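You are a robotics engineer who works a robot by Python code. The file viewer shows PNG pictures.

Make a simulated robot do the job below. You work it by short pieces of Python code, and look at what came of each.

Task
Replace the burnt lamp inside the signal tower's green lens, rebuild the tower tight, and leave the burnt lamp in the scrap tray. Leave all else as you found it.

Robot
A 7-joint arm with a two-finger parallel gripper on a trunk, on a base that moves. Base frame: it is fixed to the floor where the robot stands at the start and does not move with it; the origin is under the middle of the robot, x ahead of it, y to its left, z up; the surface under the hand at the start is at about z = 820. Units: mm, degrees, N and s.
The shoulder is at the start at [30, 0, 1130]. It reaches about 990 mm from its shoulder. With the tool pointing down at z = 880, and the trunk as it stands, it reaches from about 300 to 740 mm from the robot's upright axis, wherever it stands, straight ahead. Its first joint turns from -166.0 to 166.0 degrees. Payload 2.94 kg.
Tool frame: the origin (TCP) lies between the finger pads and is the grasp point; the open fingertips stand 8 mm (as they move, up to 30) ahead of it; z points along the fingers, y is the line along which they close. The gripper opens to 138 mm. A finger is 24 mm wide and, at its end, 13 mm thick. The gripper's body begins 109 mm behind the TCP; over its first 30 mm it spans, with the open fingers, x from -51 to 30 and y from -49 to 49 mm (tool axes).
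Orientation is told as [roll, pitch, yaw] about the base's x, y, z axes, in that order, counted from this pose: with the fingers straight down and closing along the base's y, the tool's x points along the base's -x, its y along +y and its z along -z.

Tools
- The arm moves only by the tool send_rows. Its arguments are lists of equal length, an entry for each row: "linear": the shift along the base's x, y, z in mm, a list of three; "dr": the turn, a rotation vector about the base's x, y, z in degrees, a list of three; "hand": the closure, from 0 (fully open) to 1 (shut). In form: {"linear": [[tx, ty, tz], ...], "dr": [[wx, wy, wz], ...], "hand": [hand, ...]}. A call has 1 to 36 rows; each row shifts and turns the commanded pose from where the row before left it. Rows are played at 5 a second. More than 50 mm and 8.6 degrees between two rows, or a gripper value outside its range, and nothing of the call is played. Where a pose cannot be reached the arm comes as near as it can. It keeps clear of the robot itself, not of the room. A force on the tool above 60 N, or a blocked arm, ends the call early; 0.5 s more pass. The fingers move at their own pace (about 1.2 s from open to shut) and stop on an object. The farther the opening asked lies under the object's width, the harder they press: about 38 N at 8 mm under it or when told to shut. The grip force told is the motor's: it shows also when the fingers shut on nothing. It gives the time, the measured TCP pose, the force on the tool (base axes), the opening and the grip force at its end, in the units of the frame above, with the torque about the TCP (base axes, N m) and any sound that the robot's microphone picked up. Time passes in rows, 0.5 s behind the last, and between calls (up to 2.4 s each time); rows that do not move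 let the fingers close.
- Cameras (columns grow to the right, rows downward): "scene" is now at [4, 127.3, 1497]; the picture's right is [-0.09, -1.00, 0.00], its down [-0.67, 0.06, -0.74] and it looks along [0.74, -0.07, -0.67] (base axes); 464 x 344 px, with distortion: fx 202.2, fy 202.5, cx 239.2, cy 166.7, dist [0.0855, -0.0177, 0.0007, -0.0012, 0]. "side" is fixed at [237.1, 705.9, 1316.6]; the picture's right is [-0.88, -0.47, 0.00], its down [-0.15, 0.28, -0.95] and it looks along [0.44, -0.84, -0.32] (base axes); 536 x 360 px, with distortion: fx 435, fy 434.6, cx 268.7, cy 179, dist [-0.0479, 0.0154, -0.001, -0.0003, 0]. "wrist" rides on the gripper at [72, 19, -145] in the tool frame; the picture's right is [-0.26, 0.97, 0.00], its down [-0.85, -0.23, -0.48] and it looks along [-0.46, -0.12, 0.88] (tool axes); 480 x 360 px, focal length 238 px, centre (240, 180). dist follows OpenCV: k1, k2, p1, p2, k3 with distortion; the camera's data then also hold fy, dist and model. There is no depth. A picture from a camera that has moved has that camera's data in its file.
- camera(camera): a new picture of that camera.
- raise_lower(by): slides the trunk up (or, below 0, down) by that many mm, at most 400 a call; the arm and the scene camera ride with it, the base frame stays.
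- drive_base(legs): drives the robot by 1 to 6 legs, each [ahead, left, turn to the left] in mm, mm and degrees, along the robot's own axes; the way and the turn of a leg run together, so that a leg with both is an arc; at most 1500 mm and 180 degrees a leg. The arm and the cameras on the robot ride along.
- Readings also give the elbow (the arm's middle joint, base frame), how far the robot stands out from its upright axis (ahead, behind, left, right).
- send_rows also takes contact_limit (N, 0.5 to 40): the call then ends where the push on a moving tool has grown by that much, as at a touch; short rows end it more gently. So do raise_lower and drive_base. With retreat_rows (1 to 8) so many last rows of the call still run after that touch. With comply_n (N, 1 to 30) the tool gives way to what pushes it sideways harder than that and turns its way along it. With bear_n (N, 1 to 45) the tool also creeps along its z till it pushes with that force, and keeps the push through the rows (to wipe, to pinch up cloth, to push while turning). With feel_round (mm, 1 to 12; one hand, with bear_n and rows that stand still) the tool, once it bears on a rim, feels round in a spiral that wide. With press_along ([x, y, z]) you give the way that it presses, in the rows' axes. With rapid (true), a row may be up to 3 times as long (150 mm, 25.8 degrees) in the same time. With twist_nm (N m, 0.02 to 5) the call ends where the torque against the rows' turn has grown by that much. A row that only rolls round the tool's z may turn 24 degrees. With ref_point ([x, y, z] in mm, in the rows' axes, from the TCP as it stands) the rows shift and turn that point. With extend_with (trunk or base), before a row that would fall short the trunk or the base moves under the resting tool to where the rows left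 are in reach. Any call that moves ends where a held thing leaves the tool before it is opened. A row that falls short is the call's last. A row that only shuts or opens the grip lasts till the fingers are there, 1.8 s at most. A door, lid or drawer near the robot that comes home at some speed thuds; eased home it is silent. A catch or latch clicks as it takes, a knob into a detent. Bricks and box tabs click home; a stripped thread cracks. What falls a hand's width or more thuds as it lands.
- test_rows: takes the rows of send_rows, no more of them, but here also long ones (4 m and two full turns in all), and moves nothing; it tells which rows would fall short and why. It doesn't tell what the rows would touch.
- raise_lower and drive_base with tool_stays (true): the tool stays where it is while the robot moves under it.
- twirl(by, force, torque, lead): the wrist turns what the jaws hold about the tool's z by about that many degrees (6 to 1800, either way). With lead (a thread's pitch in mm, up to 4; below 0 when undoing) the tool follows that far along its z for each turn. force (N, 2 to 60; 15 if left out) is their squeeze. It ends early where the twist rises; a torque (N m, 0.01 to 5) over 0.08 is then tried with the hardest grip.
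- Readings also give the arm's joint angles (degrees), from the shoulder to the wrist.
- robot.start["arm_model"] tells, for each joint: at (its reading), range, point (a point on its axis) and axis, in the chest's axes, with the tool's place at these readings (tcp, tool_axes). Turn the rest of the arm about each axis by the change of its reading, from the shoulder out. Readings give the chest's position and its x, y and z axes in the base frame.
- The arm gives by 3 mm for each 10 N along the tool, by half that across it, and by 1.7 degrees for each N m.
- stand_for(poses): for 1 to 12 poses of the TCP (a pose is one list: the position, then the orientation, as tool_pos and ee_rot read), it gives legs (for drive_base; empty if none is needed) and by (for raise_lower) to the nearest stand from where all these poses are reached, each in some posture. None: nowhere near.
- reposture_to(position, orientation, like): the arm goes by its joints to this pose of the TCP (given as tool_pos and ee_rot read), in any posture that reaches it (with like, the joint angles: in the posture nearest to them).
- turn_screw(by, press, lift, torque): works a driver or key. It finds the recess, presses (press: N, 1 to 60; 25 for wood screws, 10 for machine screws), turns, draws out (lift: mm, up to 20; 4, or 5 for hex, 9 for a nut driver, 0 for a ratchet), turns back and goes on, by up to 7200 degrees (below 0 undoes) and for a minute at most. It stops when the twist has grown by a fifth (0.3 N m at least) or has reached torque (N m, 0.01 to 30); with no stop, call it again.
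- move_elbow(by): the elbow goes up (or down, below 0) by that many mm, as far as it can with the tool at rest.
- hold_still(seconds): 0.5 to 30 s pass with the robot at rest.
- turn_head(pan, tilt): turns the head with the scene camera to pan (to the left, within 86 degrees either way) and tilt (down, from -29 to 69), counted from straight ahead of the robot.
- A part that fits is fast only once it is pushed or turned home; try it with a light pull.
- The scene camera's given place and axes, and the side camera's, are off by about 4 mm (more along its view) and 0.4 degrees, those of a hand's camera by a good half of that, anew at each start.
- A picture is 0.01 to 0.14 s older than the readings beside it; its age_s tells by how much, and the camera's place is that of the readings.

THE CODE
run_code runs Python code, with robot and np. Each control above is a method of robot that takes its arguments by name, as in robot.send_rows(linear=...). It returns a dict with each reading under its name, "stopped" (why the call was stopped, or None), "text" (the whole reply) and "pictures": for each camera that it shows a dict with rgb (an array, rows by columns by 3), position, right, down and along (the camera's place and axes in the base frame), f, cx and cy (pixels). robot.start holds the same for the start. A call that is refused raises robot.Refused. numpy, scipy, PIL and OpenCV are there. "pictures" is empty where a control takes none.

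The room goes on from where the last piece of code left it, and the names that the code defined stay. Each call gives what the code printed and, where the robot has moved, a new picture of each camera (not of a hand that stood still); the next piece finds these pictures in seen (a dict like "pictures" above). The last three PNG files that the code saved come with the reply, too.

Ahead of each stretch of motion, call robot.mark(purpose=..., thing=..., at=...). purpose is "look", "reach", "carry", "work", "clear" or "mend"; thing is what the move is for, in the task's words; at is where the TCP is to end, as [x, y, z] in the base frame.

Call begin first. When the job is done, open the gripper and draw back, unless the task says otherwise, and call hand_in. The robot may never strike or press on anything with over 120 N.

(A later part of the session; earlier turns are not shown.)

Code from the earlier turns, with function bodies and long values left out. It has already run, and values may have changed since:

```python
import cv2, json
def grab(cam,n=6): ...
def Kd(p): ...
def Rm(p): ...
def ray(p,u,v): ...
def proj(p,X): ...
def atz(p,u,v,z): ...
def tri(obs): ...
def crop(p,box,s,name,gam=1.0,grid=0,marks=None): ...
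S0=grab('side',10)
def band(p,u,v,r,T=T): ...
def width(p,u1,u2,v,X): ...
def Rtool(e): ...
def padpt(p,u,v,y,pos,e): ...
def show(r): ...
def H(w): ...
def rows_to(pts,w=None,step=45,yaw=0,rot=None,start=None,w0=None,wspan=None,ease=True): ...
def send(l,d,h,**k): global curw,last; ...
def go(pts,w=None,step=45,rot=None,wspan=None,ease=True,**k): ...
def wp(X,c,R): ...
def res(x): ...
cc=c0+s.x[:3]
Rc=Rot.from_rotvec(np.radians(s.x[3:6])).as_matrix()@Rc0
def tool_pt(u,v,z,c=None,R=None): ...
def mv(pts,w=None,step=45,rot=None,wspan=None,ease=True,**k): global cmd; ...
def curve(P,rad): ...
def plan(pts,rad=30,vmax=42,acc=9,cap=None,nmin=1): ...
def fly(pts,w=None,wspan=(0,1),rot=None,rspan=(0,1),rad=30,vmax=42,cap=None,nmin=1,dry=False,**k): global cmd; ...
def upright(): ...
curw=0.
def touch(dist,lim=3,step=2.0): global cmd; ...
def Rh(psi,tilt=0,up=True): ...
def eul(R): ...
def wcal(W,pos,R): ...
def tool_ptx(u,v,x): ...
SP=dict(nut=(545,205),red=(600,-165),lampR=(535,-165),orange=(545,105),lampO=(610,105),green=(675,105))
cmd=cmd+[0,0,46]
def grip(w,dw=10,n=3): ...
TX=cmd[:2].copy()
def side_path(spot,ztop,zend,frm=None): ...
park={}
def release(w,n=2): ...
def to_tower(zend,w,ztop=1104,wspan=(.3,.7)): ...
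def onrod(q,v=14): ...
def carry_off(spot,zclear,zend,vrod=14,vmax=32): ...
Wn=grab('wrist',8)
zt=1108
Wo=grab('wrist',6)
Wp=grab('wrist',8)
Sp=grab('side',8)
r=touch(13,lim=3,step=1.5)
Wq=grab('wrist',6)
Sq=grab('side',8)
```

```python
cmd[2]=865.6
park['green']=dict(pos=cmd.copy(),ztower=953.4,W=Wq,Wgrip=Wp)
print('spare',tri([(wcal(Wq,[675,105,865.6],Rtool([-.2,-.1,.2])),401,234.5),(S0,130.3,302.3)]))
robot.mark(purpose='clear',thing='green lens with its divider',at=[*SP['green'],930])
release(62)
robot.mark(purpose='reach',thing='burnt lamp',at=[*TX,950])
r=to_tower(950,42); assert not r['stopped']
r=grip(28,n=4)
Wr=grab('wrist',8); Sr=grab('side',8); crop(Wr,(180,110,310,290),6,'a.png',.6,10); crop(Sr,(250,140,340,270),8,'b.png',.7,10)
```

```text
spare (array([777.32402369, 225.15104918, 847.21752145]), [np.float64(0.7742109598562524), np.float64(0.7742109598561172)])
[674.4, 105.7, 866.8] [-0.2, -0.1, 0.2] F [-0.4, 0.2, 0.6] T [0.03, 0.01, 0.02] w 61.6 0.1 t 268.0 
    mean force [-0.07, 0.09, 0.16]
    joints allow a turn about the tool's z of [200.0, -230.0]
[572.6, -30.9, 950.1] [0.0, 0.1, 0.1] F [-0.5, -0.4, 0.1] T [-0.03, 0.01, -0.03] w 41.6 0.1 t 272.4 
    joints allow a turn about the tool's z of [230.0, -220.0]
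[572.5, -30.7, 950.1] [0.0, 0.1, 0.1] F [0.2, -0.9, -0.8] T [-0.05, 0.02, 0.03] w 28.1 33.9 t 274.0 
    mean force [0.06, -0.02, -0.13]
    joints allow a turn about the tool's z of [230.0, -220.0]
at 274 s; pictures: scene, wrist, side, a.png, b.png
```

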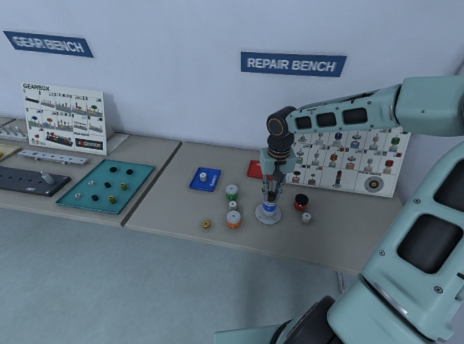

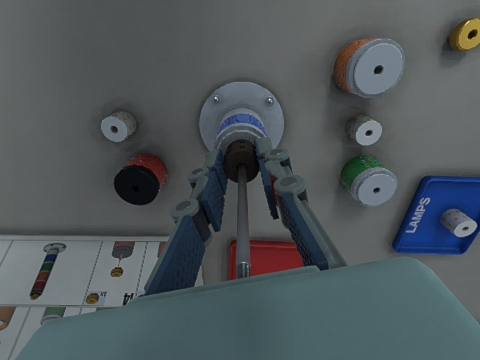

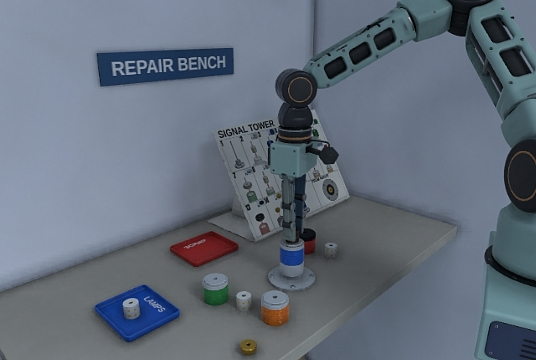

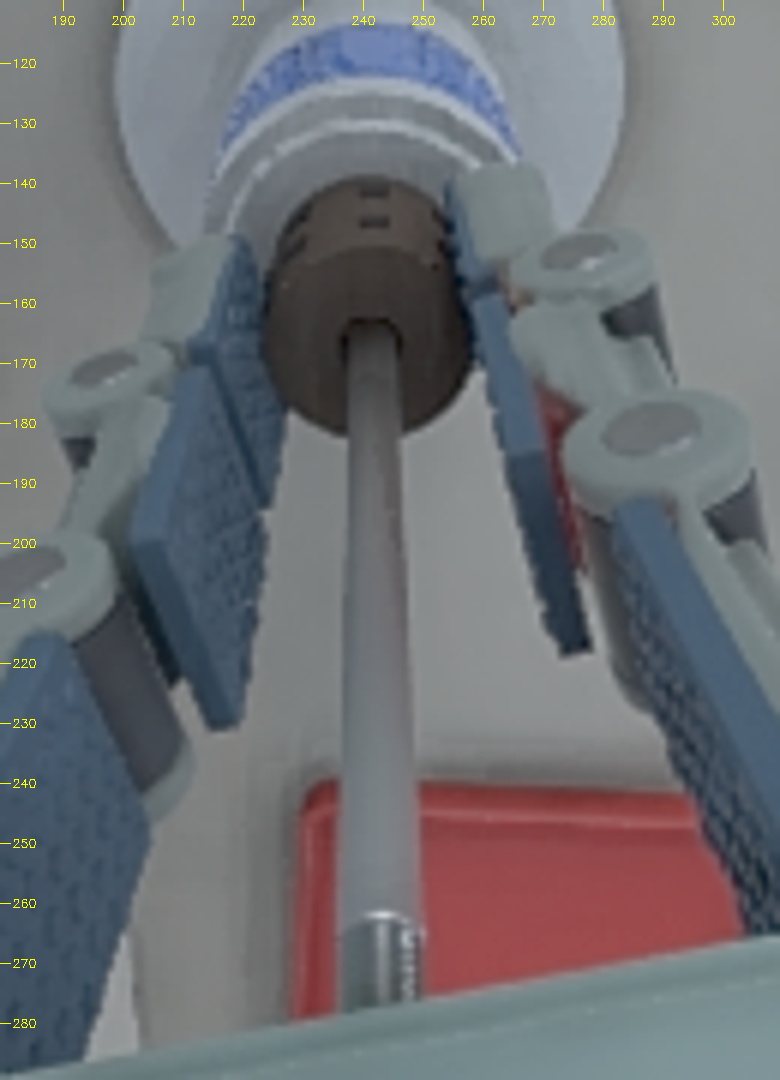

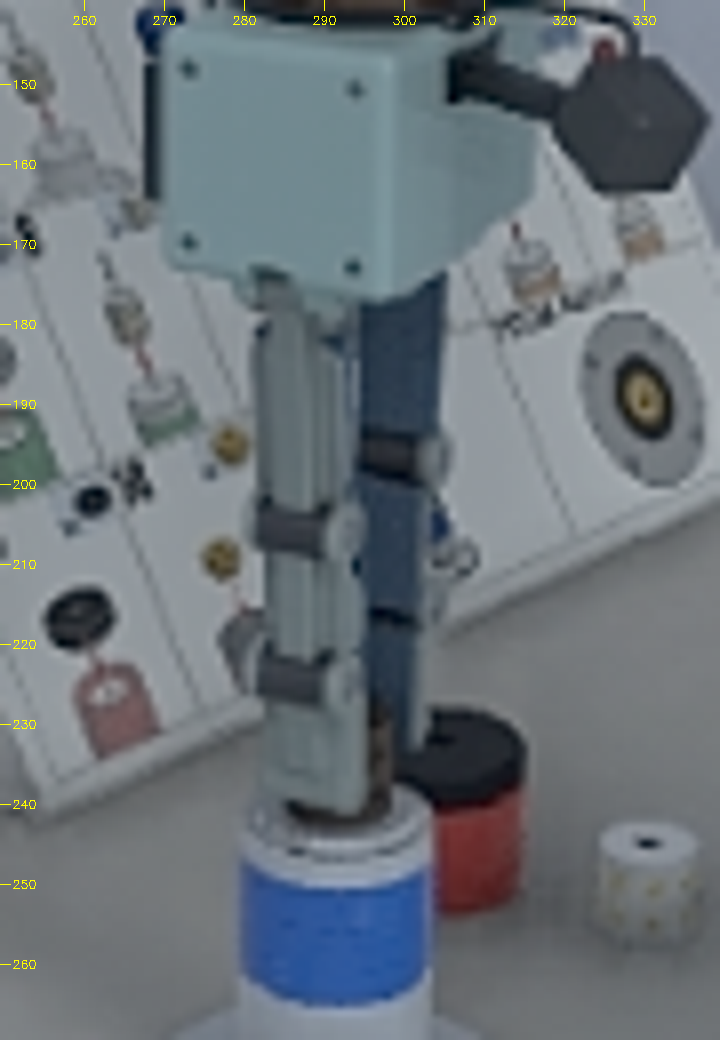

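```python
SC=(802,-38)
robot.mark(purpose='carry',thing='burnt lamp to the scrap tray',at=[*SC,862])
pts=[[*TX,1110],[690,-34,1105],[*SC,985],[*SC,870]]
Q=plan(pts,rad=[16,60,60],vmax=32,cap=lambda q:onrod(q,16))
tr=robot.test_rows(linear=np.diff(Q,axis=0).tolist(),dr=[[0,0,0]]*(len(Q)-1),hand=[H(curw)]*(len(Q)-1)); print(len(Q),tr['text'])
assert 'every row' in tr['text']
r=fly(pts,rad=[16,60,60],vmax=32,cap=lambda q:onrod(q,16)); assert not r['stopped']
r=touch(14,lim=3,step=1.5)
Ws=grab('wrist',6); print(cmd)
```

```text
26 every row is in reach
[571.1, -31.0, 1051.7] [0.0, 0.1, 0.1] F [0.5, -0.3, -0.3] T [0.0, 0.0, 0.04] w 17.8 0.0 t 276.1 stopped in row 9: the held thing left the tool; the commanded pose is now the measured one
    joints allow a turn about the tool's z of [170.0, -230.0]
    stopped in row 9 the held thing left the tool; the commanded pose is now the measured one
STOPPED time_s: 276.1
tool_pos: [571.1, -31.0, 1051.7]
ee_rot: [0.0, 0.1, 0.1]
ft_force: [0.5, -0.3, -0.3]
torque: [0.0, 0.0, 0.04]
grip_width: 17.8
finger_force: 0.0
joint angles: [65.4, 39.4, 84.6, 108.4, -41.4, 72.6, 32.3]
elbow: [273.9, -194.9, 1401.4]
joints allow a turn about the tool's z of: [170.0, -230.0]
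trunk travel left (down, up): [-347.0, 106.0]
robot x, y, heading: [113.7, 2.6, -0.2]
stands out: [508.0, 283.0, 283.0, 283.0]
chest position: [114.6, 0.6, 1127.3]
chest axes: [[1.0, 0.0, 0.0], [0.0, 1.0, 0.0], [0.0, 0.0, 1.0]]
head pan, tilt: [-5.2, 42.2]
stopped in row 9: the held thing left the tool; the commanded pose is now the measured one
Traceback (most recent call last):
  File "code44", line 8, in <module>
    r=fly(pts,rad=[16,60,60],vmax=32,cap=lambda q:onrod(q,16)); assert not r['stopped']
                                                                       ^^^^^^^^^^^^^^^^
AssertionError
at 276 s; pictures: scene, wrist, side
```

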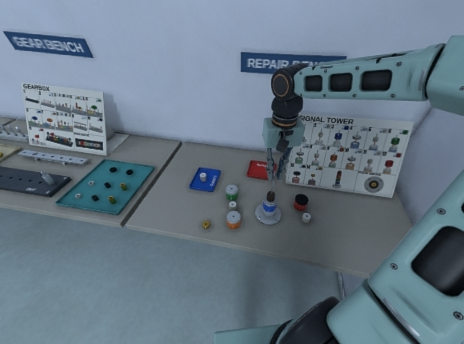

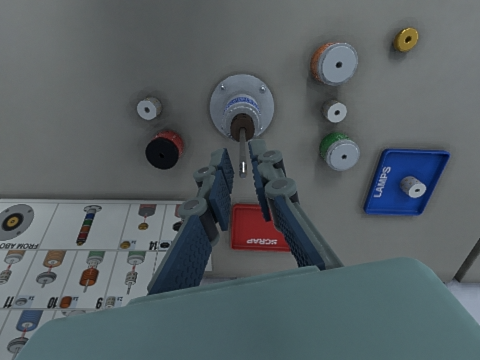

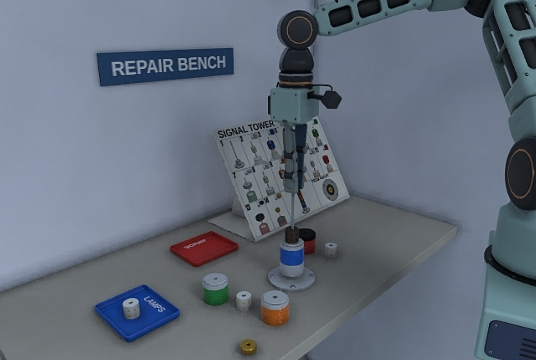

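```python
Wt=grab('wrist',10); St=grab('side',8); crop(Wt,(200,90,290,190),10,'a.png',.6,10); crop(St,(260,160,330,280),8,'b.png',.7,10)
print(wp([[0,0,z] for z in (-20,-10,0,4,5,10,45,100,120)],cc,Rc).round(1))
```

```text
[[240.8 190.8]
 [240.7 183. ]
 [240.7 176. ]
 [240.6 173.4]
 [240.6 172.8]
 [240.6 169.7]
 [240.5 152. ]
 [240.3 133.1]
 [240.3 127.9]]
at 276 s; pictures: a.png, b.png
```

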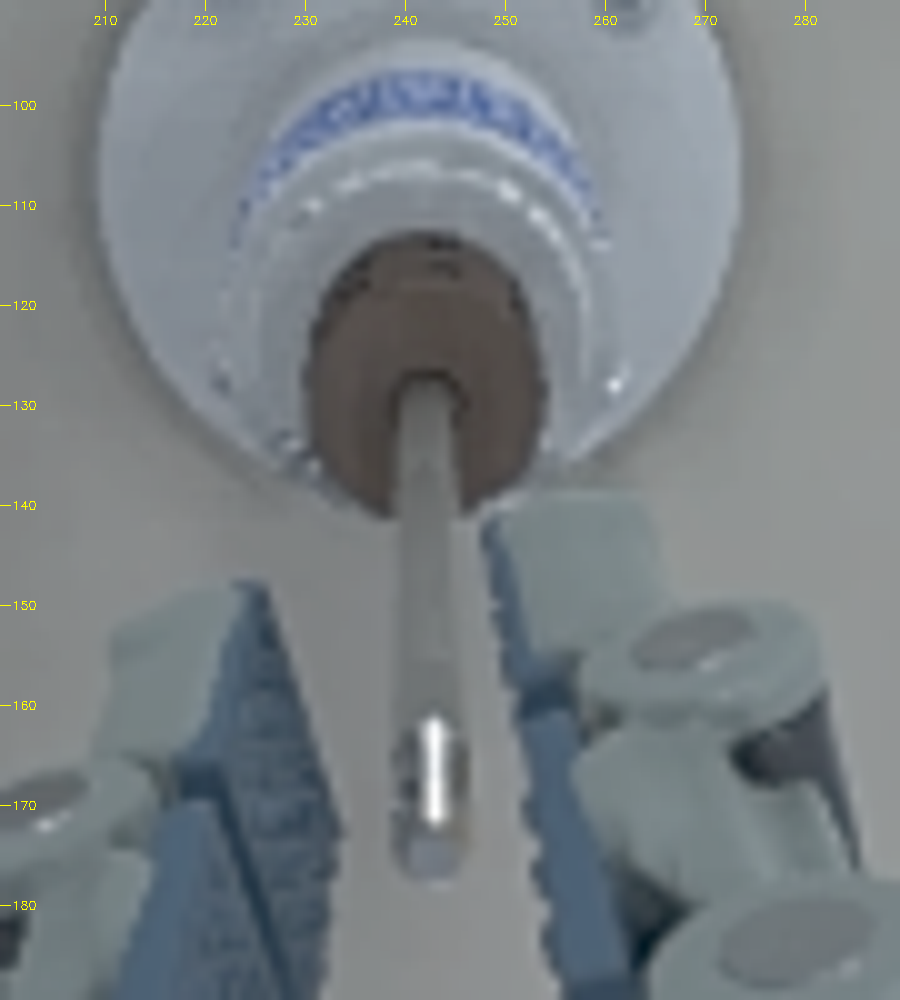

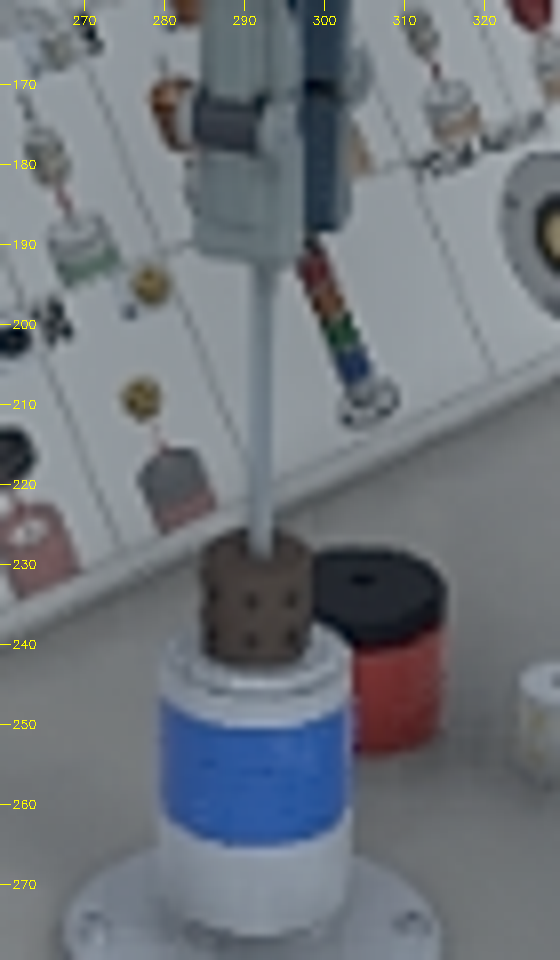

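```python
cmd=np.array([TX[0]-1.5,TX[1]-1.1,1051.7]); curw=18.
robot.mark(purpose='mend',thing='burnt lamp: grip it again',at=[*TX,949])
r=fly([[*TX,1030],[*TX,949]],w=42,wspan=(0,.4),vmax=20,rad=8); assert not r['stopped']
r=grip(28,n=4)
Wu=grab('wrist',8); crop(Wu,(180,110,310,290),5,'a.png',.6,10)
assert 26<r['grip_width']<30
robot.mark(purpose='carry',thing='burnt lamp to the scrap tray',at=[*SC,862])
n=29; r=send([[0,0,145/n]]*n,[[0,0,0]]*n,[H(curw)]*n,contact_limit=8)
if not r['stopped']: cmd=cmd+[0,0,145]
Wv=grab('wrist',8); Sv=grab('side',8); crop(Wv,(190,90,300,200),8,'b.png',.6,10); crop(Sv,(260,130,330,200),10,'c.png',.7,10)
```

```text
[574.2, -29.3, 949.3] [0.1, 0.1, 0.1] F [-0.4, 0.7, 0.6] T [0.03, 0.01, -0.01] w 41.5 0.1 t 277.8 
    joints allow a turn about the tool's z of [230.0, -220.0]
[574.1, -29.3, 949.5] [0.1, 0.1, 0.1] F [0.1, -0.5, -0.3] T [0.02, 0.02, 0.0] w 28.4 33.2 t 279.4 
    mean force [0.02, -0.17, -0.24]
    joints allow a turn about the tool's z of [230.0, -220.0]
[572.9, -29.2, 1093.7] [0.0, 0.1, 0.1] F [0.1, 0.7, 0.5] T [0.01, 0.0, 0.02] w 28.4 33.4 t 285.6 
    joints allow a turn about the tool's z of [170.0, -220.0]
at 286 s; pictures: scene, wrist, side, a.png, b.png, c.png
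```

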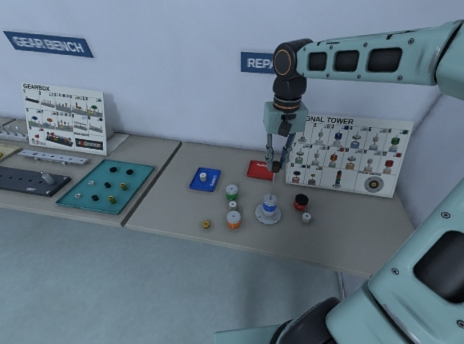

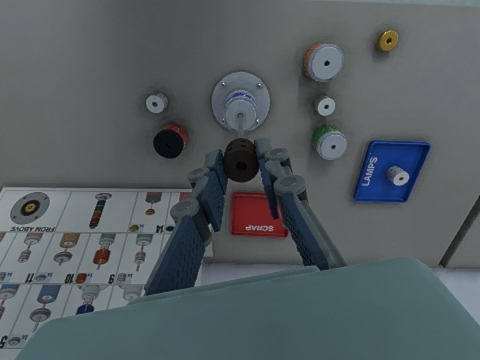

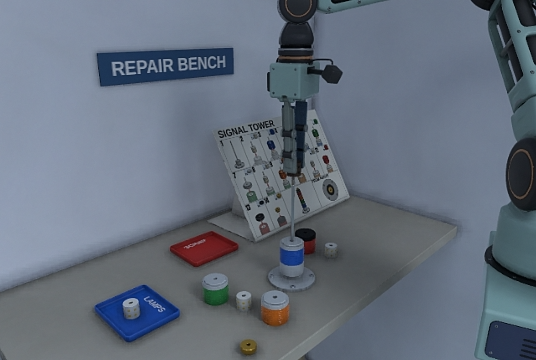

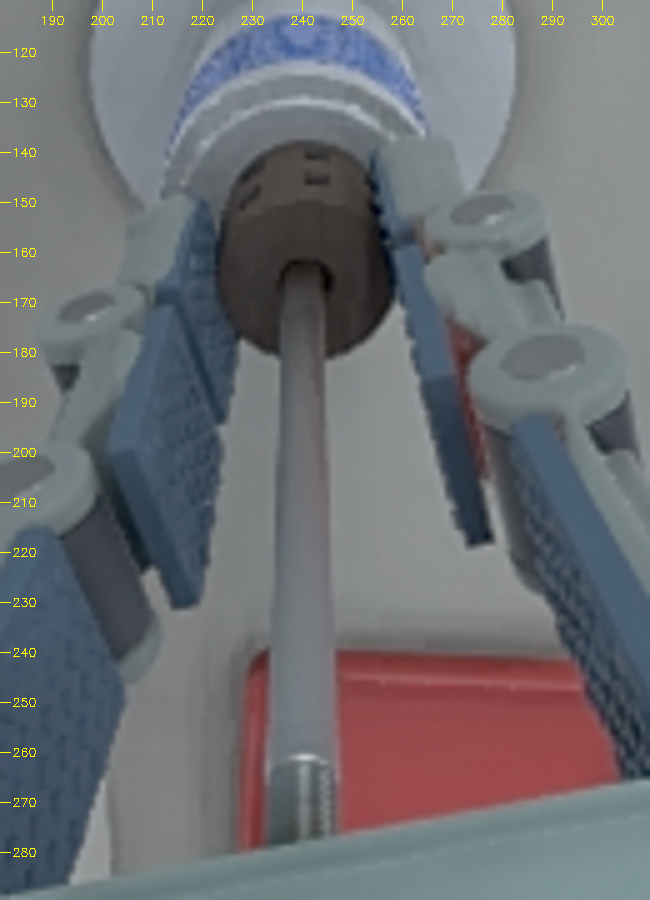

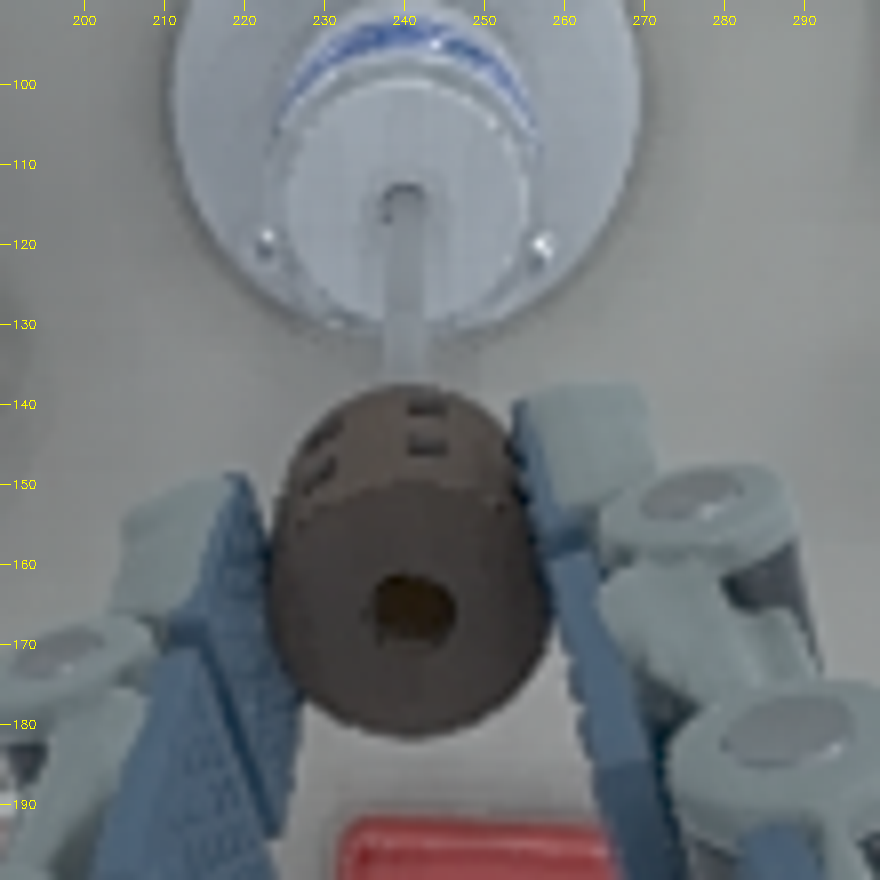

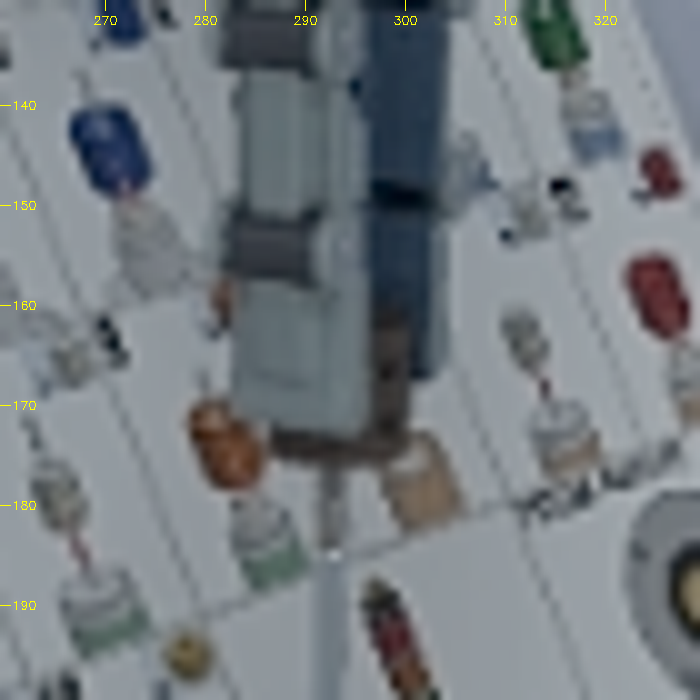

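```python
cmd=cmd+[0.7,0.5,0]
pts=[[cmd[0],cmd[1],1102],[640,-32,1100],[*SC,960],[*SC,869]]
r=fly(pts,rad=[7,40,60],vmax=30); assert not r['stopped']
r=touch(14,lim=3,step=1.5)
Ws=grab('wrist',6); print(cmd)
```

```text
[801.5, -39.1, 869.1] [0.1, -0.2, 0.2] F [0.1, -0.3, 0.2] T [-0.02, -0.01, 0.03] w 28.4 33.0 t 289.3 
    joints allow a turn about the tool's z of [160.0, -190.0]
[802.2, -37.2, 863.4] [0.1, -0.2, 0.2] F [0.3, 0.4, -0.7] T [0.04, -0.02, -0.03] w 28.4 33.5 t 290.9 stopped in row 6: the force on the tool changed by as much as was asked; the commanded pose now lies on the row's line, as far along as the tool got
    joints allow a turn about the tool's z of [160.0, -190.0]
    stopped in row 6 the force on the tool changed by as much as was asked; the commanded pose now lies on the row's line, as far along as the tool got
[802.  -38.  863.4]
at 291 s; pictures: scene, wrist, side
```

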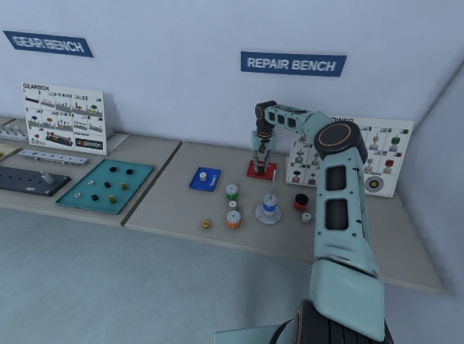

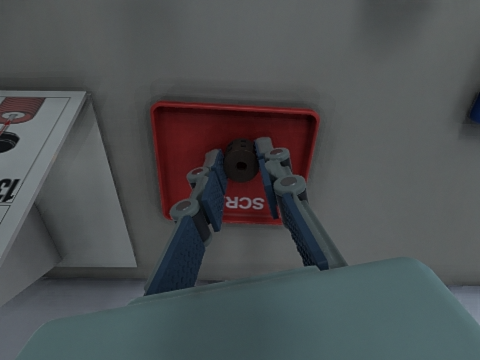

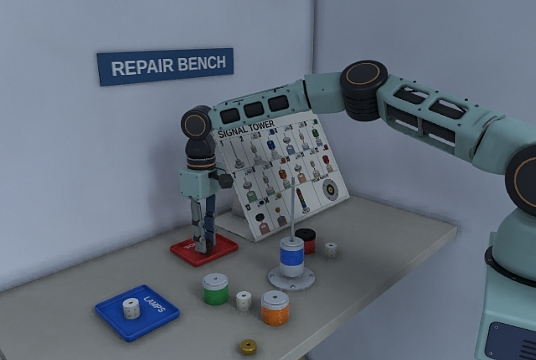

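```python
cmd[2]=862.8
robot.mark(purpose='clear',thing='burnt lamp',at=[*SC,915])
release(44)
NL=(777.5,225)
robot.mark(purpose='reach',thing='new lamp',at=[*NL,862])
r=fly([[*SC,925],[*NL,925],[*NL,890]],rad=[32,30],vmax=42); assert not r['stopped']
Ww=grab('wrist',8); crop(Ww,(200,110,290,200),10,'a.png',.6,10)
```

```text
[802.2, -37.1, 863.4] [0.1, -0.2, 0.2] F [0.2, -0.4, 0.3] T [0.04, 0.02, -0.01] w 43.6 0.2 t 291.9 
    mean force [0.19, 0.17, -0.07]
    joints allow a turn about the tool's z of [160.0, -190.0]
[778.7, 225.2, 888.7] [0.1, -0.1, 0.2] F [-0.5, -0.5, 0.7] T [-0.02, 0.04, 0.0] w 43.6 0.1 t 295.0 
    joints allow a turn about the tool's z of [140.0, -210.0]
at 295 s; pictures: scene, wrist, side, a.png
```

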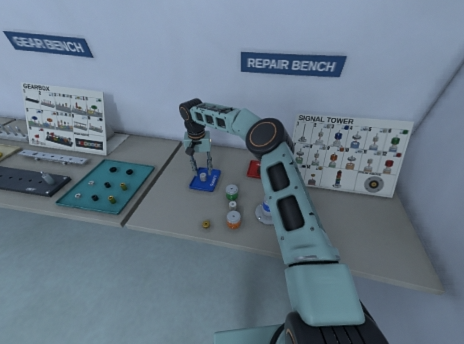

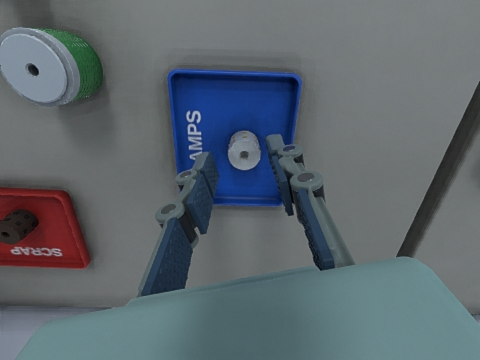

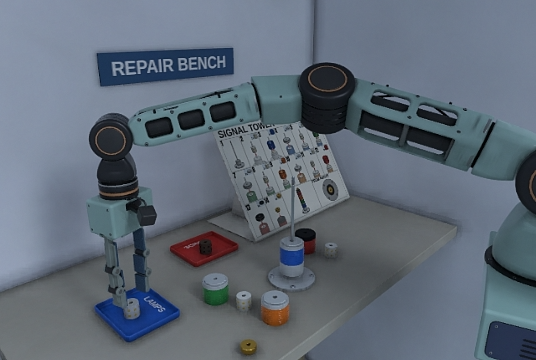

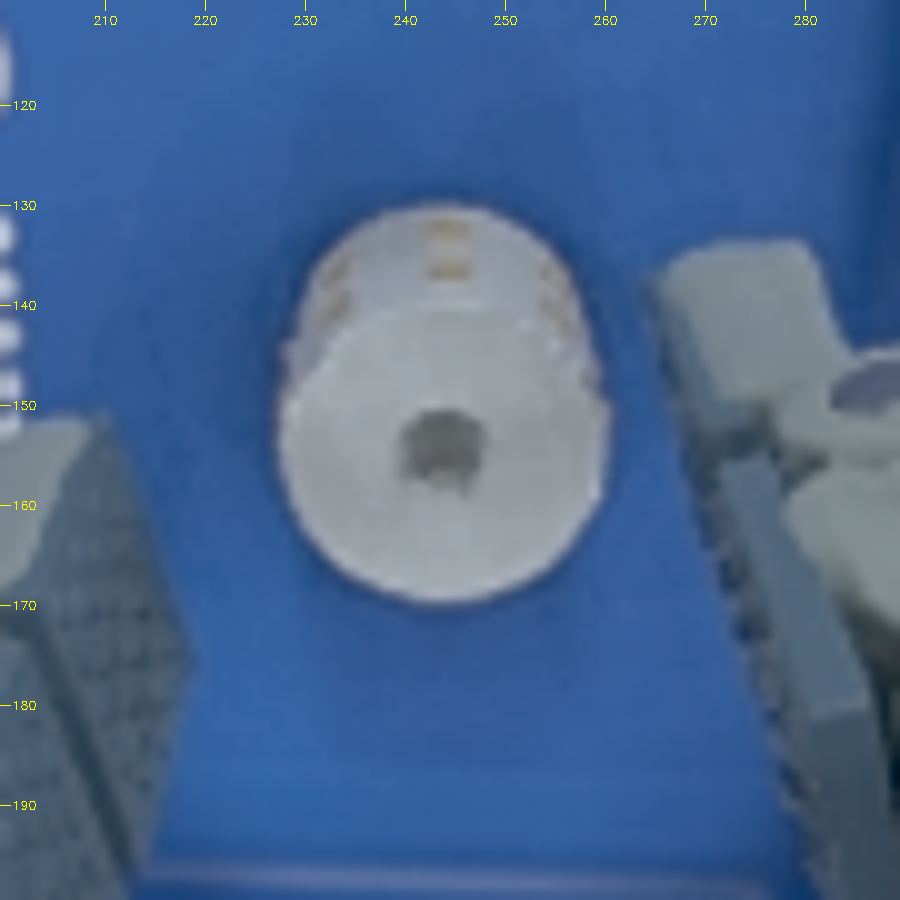

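```python
def off(u,v,z,ref=(0.3,0)):
    # base-frame shift that brings the point seen at (u,v), at tool depth z, on to the tool axis
    p=tool_pt(u-ref[0],v-ref[1],z); return np.array([-p[0],p[1]])
d=off(243.9,155.0,42.5); print(d)
r=fly([[cmd[0]+d[0],cmd[1]+d[1],878],[cmd[0]+d[0],cmd[1]+d[1],862.3]],rad=6,vmax=12,w=38); assert not r['stopped']
r=grip(28,n=4)
Wx=grab('wrist',8); crop(Wx,(200,120,290,200),10,'a.png',.6,10)
```

```text
[2.33662346 2.11197802]
[779.2, 228.1, 862.3] [0.1, 0.1, 0.3] F [0.3, 0.7, 0.4] T [-0.01, 0.02, 0.0] w 42.6 0.2 t 296.5 
    joints allow a turn about the tool's z of [140.0, -210.0]
[779.2, 228.1, 862.2] [0.1, 0.1, 0.3] F [1.2, -0.3, -0.4] T [0.01, -0.01, 0.01] w 28.0 35.2 t 298.1 
    mean force [-0.12, 0.0, 0.12]
    joints allow a turn about the tool's z of [140.0, -210.0]
at 298 s; pictures: scene, wrist, side, a.png
```

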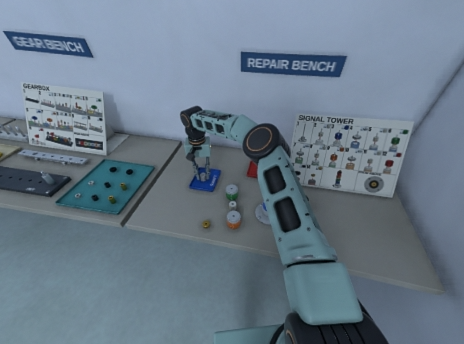

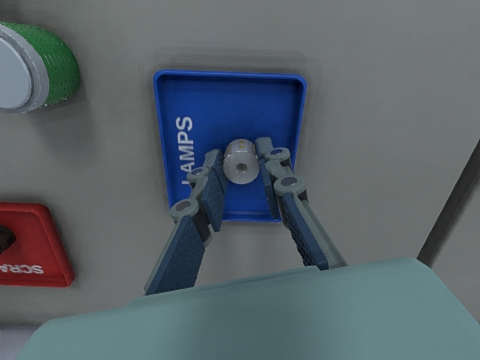

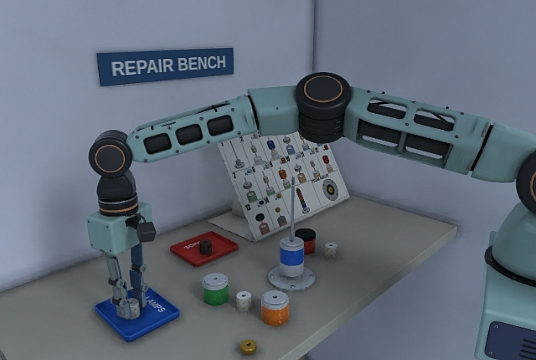

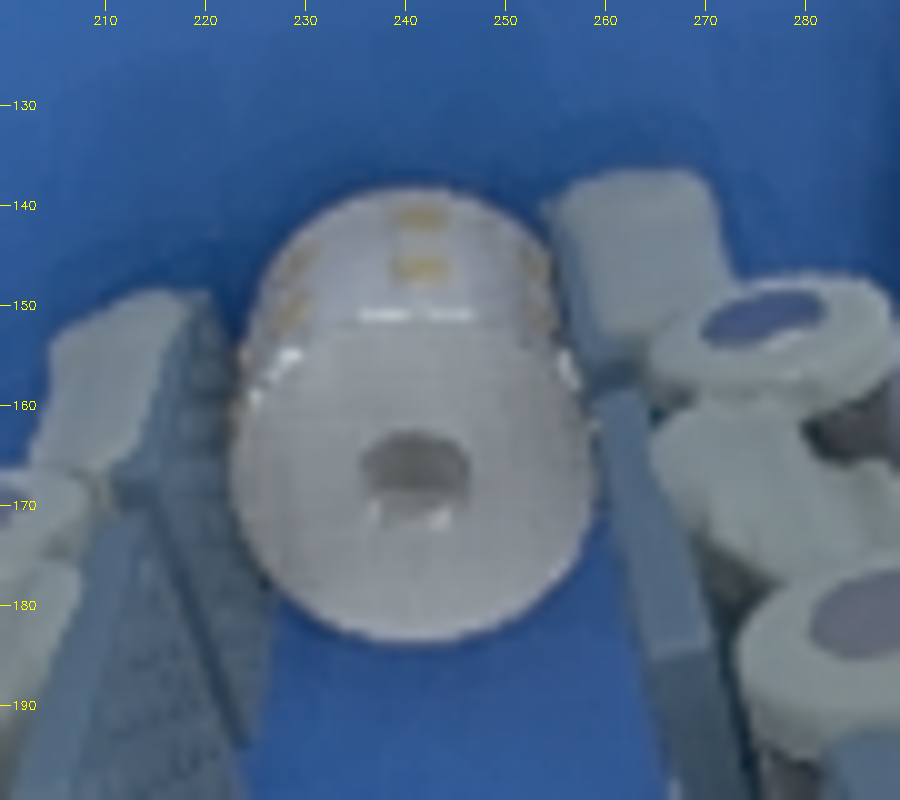

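```python
def to_rod(zhover,ztop=None,vmax=32,lift=70,via=None):
    ztop=zhover+16 if ztop is None else ztop
    pts=[[cmd[0],cmd[1],ztop],[*TX,ztop],[*TX,zhover]] if via is None else [[cmd[0],cmd[1],cmd[2]+lift],[*via,ztop],[*TX,ztop],[*TX,zhover]]
    return fly(pts,rad=[70,14] if via is None else [40,50,14],vmax=vmax)
robot.mark(purpose='carry',thing='new lamp on to the rod',at=[*TX,950])
r=to_rod(1095,via=(635,45)); assert not r['stopped']
Wy=grab('wrist',8); Sy=grab('side',8); crop(Wy,(190,90,300,200),8,'b.png',.6,10); crop(Sy,(260,130,330,200),10,'c.png',.7,10)
```

```text
[572.3, -30.1, 1095.8] [0.1, 0.2, 0.3] F [0.3, 0.6, 0.0] T [0.0, 0.03, -0.03] w 28.0 35.0 t 302.1 
    joints allow a turn about the tool's z of [170.0, -220.0]
at 302 s; pictures: scene, wrist, side, b.png, c.png
```

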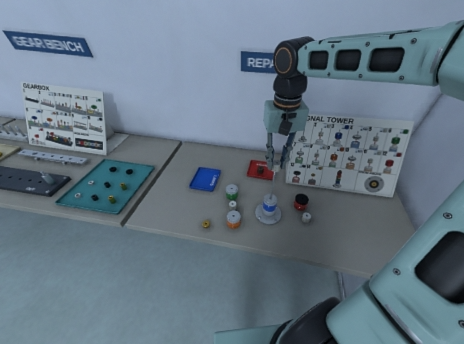

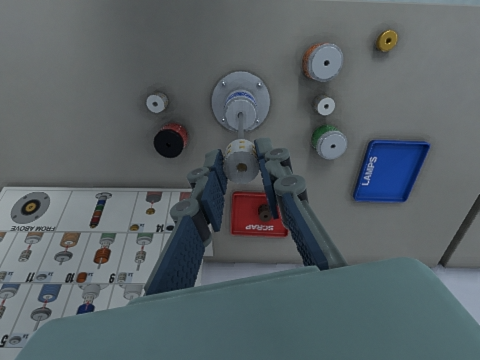

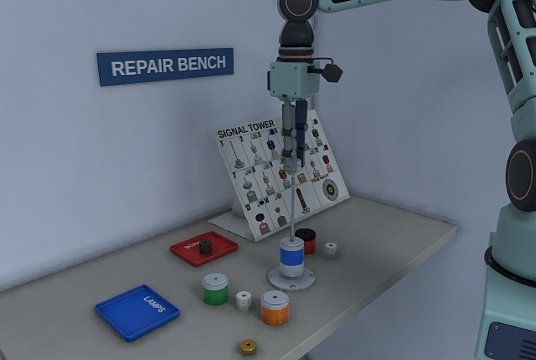

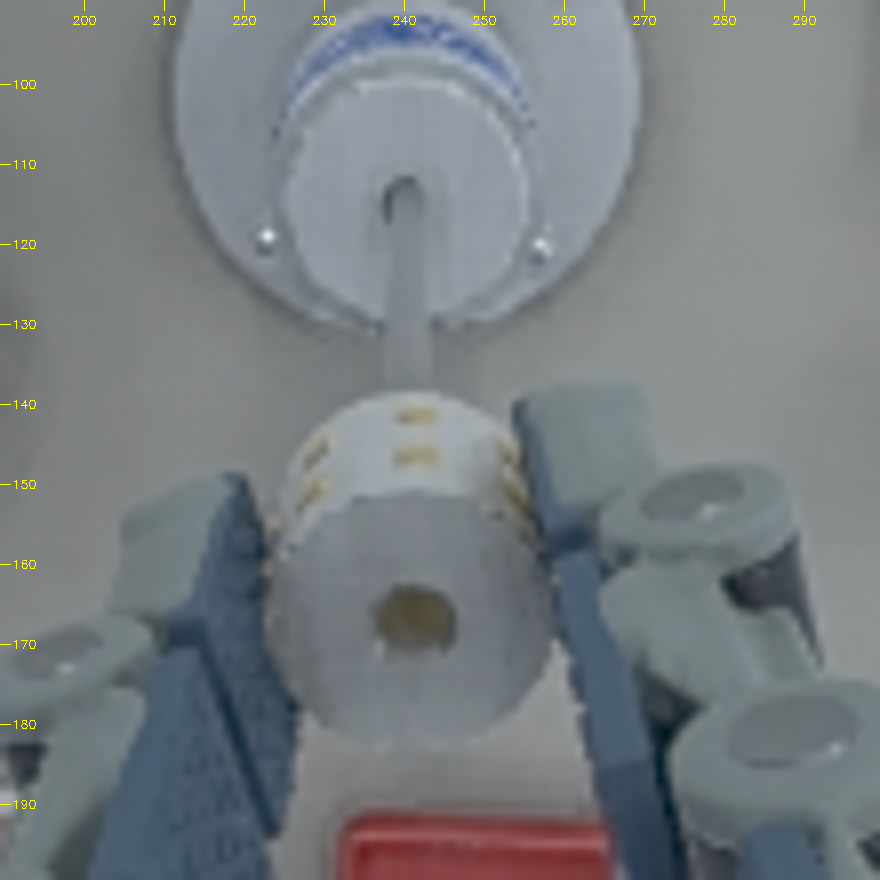

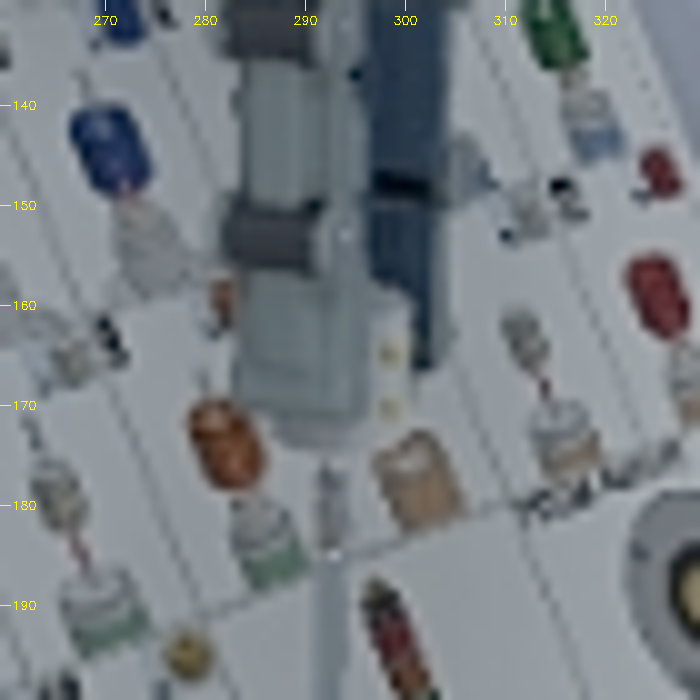

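```python
def slide(segs,lim=5):
    global cmd
    L=[];z=cmd[2]
    for z1,st_ in segs:
        n=int(np.ceil((z-z1)/st_-1e-6)); L+=[[0,0,(z1-z)/n]]*n; z=z1
    r=send(L,[[0,0,0]]*len(L),[H(curw)]*len(L),contact_limit=lim)
    if r['stopped']:
        k=int(r['stopped'].split('row ')[1].split(':')[0].split()[0]); zc=cmd[2]+sum(l[2] for l in L[:k]); print('row',k,'ends at z',round(zc,1))
        cmd=np.array([cmd[0],cmd[1],r['tool_pos'][2]-.7])
    else: cmd=np.array([cmd[0],cmd[1],z])
    return r
r=slide([(1083,2.4),(956,8),(944,1.5)])
Wz=grab('wrist',8); Sz=grab('side',8); crop(Wz,(180,110,310,290),6,'a.png',.6,10); crop(Sz,(250,170,340,270),8,'b.png',.7,10)
```

```text
[573.5, -29.5, 947.2] [0.0, 0.1, 0.3] F [-0.1, -1.1, 0.2] T [0.02, -0.01, 0.01] w 28.0 35.0 t 310.3 stopped in row 29: the force on the tool changed by as much as was asked; the commanded pose now lies on the row's line, as far along as the tool got
    joints allow a turn about the tool's z of [230.0, -220.0]
    stopped in row 29 the force on the tool changed by as much as was asked; the commanded pose now lies on the row's line, as far along as the tool got
row 29 ends at z 944.0
at 310 s; pictures: scene, wrist, side, a.png, b.png
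```

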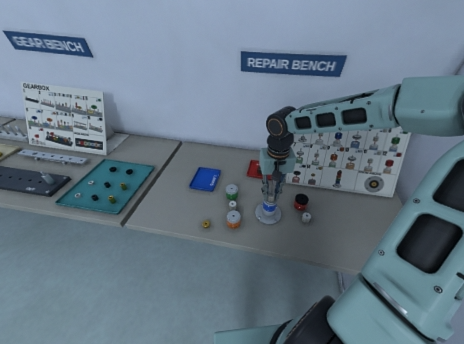

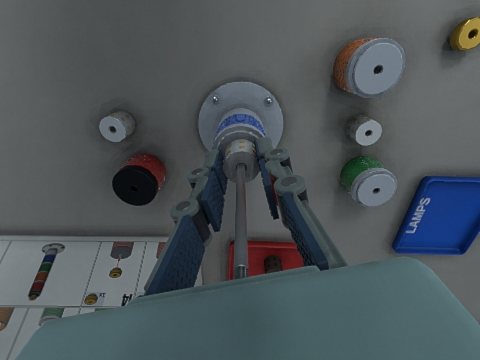

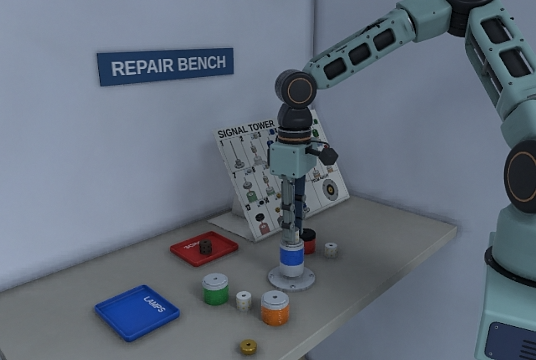

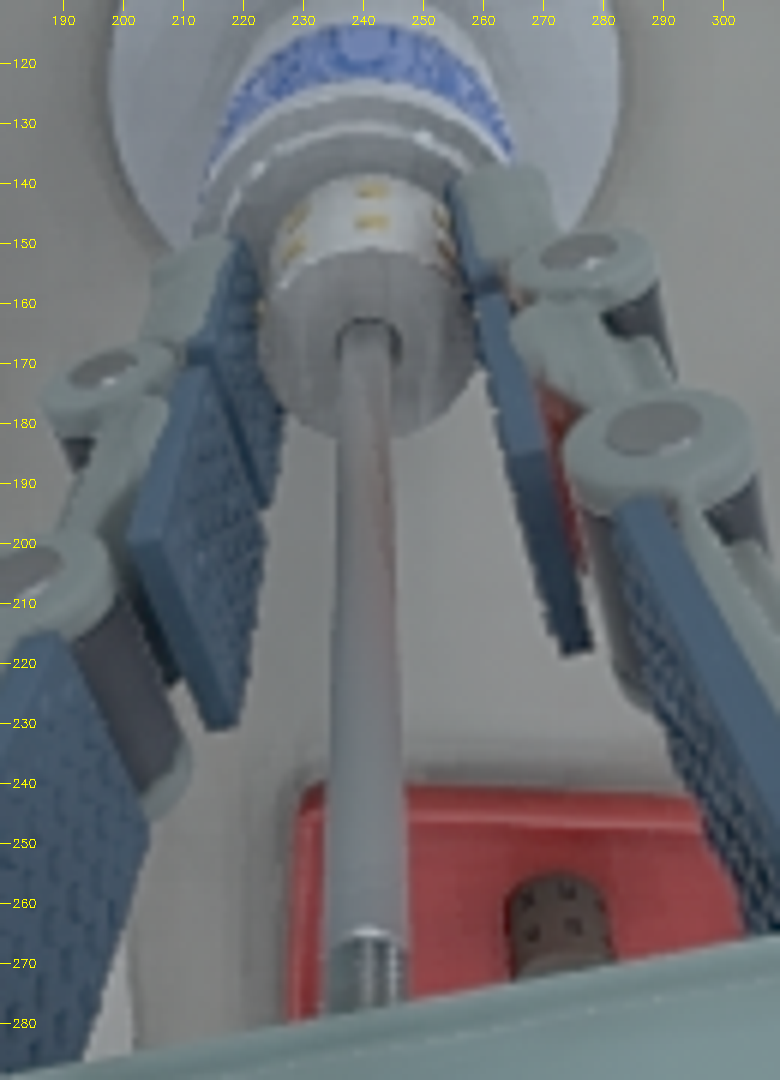

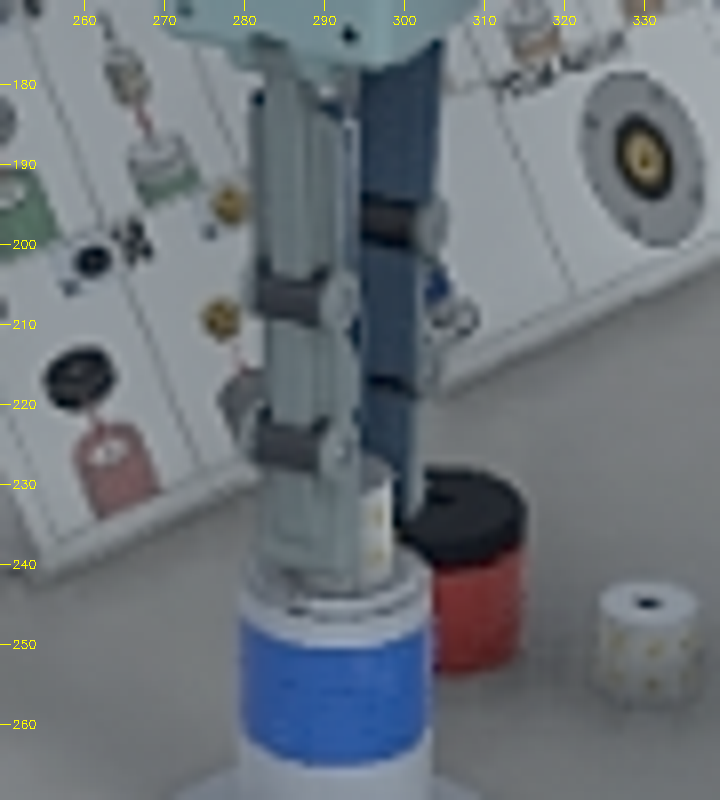

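```python
cmd[2]=947.3; cmd[1]+=0.4
def from_tower(spot,zend,w,ztop=1106,wspan=(.35,.7)):
    return fly([[*TX,ztop],[*spot,ztop],[*spot,zend]],rad=[20,75],w=w,wspan=wspan,vmax=42,cap=lambda q: 24 if (np.linalg.norm(q[:2]-TX)<15 and q[2]<1085) else 99)
def shift(A,B,box,mask=None):
    # sub-pixel shift of picture B against A inside box
    g=lambda p: cv2.GaussianBlur(cv2.cvtColor(p['rgb'],cv2.COLOR_RGB2GRAY).astype(np.float32),(0,0),.6)
    a=g(A); b=g(B); x0,y0,x1,y1=box; m=6
    R=cv2.matchTemplate(b[y0-m:y1+m,x0-m:x1+m],a[y0:y1,x0:x1],cv2.TM_CCOEFF_NORMED); j,i=np.unravel_index(R.argmax(),R.shape)
    q=lambda l,c,r_:(l-r_)/(2*(l-2*c+r_))
    if not(0<i<2*m and 0<j<2*m): return None
    return np.round([i-m+q(*R[j,i-1:i+2]),j-m+q(*R[j-1:j+2,i]),R.max()],2)
robot.mark(purpose='clear',thing='new lamp',at=[*TX,1090])
release(42)
robot.mark(purpose='reach',thing='green lens with its divider',at=park['green']['pos'].tolist())
r=from_tower(SP['green'],865.6,62); assert not r['stopped']
A=grab('wrist',8); crop(A,(180,110,310,240),6,'a.png',.6,10)
print(shift(park['green']['W'],A,(214,120,268,202)))
```

```text
[573.5, -29.4, 947.2] [0.0, 0.1, 0.3] F [0.2, 0.2, -0.9] T [0.04, -0.02, -0.03] w 41.8 0.1 t 311.1 
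    mean force [0.24, 0.02, 0.0]
    joints allow a turn about the tool's z of [230.0, -220.0]
[675.2, 104.2, 866.0] [-0.1, -0.1, 0.3] F [0.4, 0.5, 0.8] T [-0.02, 0.0, -0.03] w 61.1 0.0 t 315.3 
    joints allow a turn about the tool's z of [200.0, -230.0]
[ 0.52 -0.25  0.96]
at 315 s; pictures: scene, wrist, side, a.png
```

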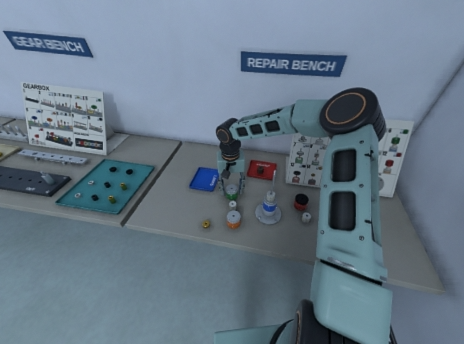

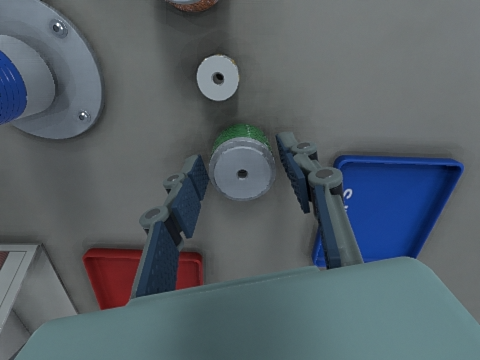

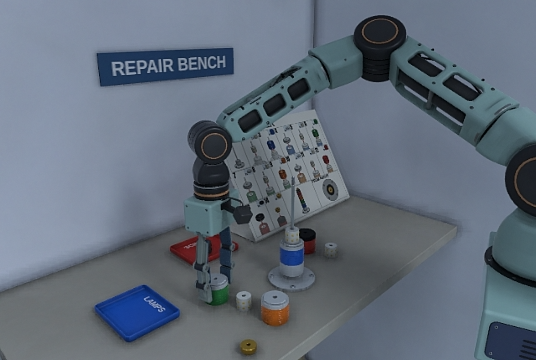

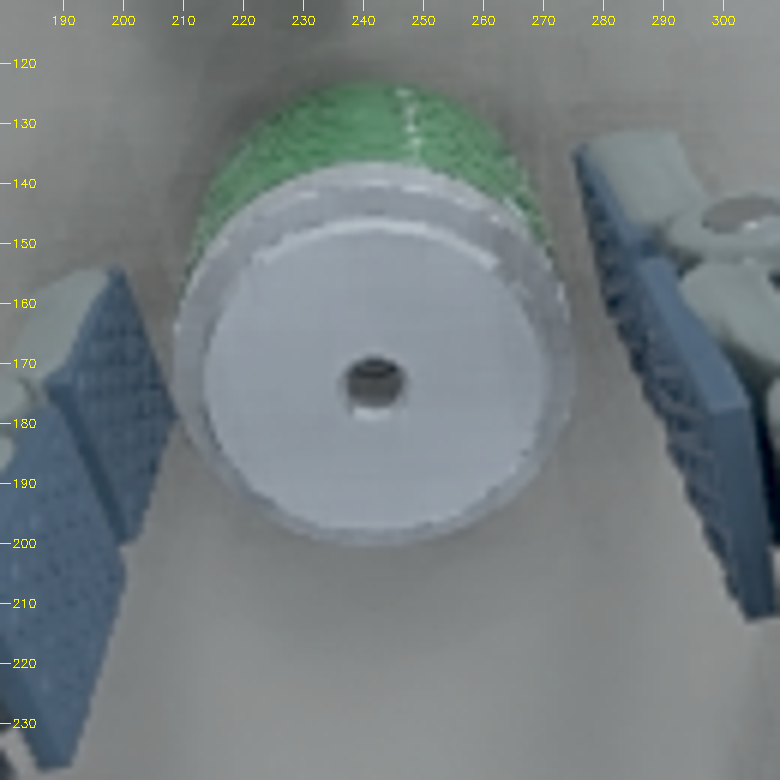

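```python
r=grip(50,dw=11,n=4); assert 48<r['grip_width']<51
robot.mark(purpose='carry',thing='green lens with its divider, back on to the rod',at=[*TX,952])
r=fly([[cmd[0],cmd[1],1120],[*TX,1120],[*TX,1073]],rad=[70,16],vmax=32); assert not r['stopped']
A=grab('wrist',8); B=grab('side',8); crop(A,(180,90,310,220),7,'a.png',.6,10); crop(B,(260,130,330,210),10,'b.png',.7,10)
print(shift(park['green']['W'],A,(218,146,264,196)))
```

```text
[675.3, 104.6, 869.1] [-0.1, -0.1, 0.3] F [-0.8, -0.6, 0.3] T [-0.04, -0.01, -0.01] w 49.8 35.1 t 316.9 
    mean force [0.03, -0.01, -0.04]
    joints allow a turn about the tool's z of [200.0, -230.0]
[572.1, -29.6, 1072.3] [-0.1, -0.1, 0.3] F [-0.6, -0.1, -1.0] T [0.01, -0.01, 0.04] w 49.8 32.3 t 320.7 
    joints allow a turn about the tool's z of [170.0, -220.0]
None
at 321 s; pictures: scene, wrist, side, a.png, b.png
```

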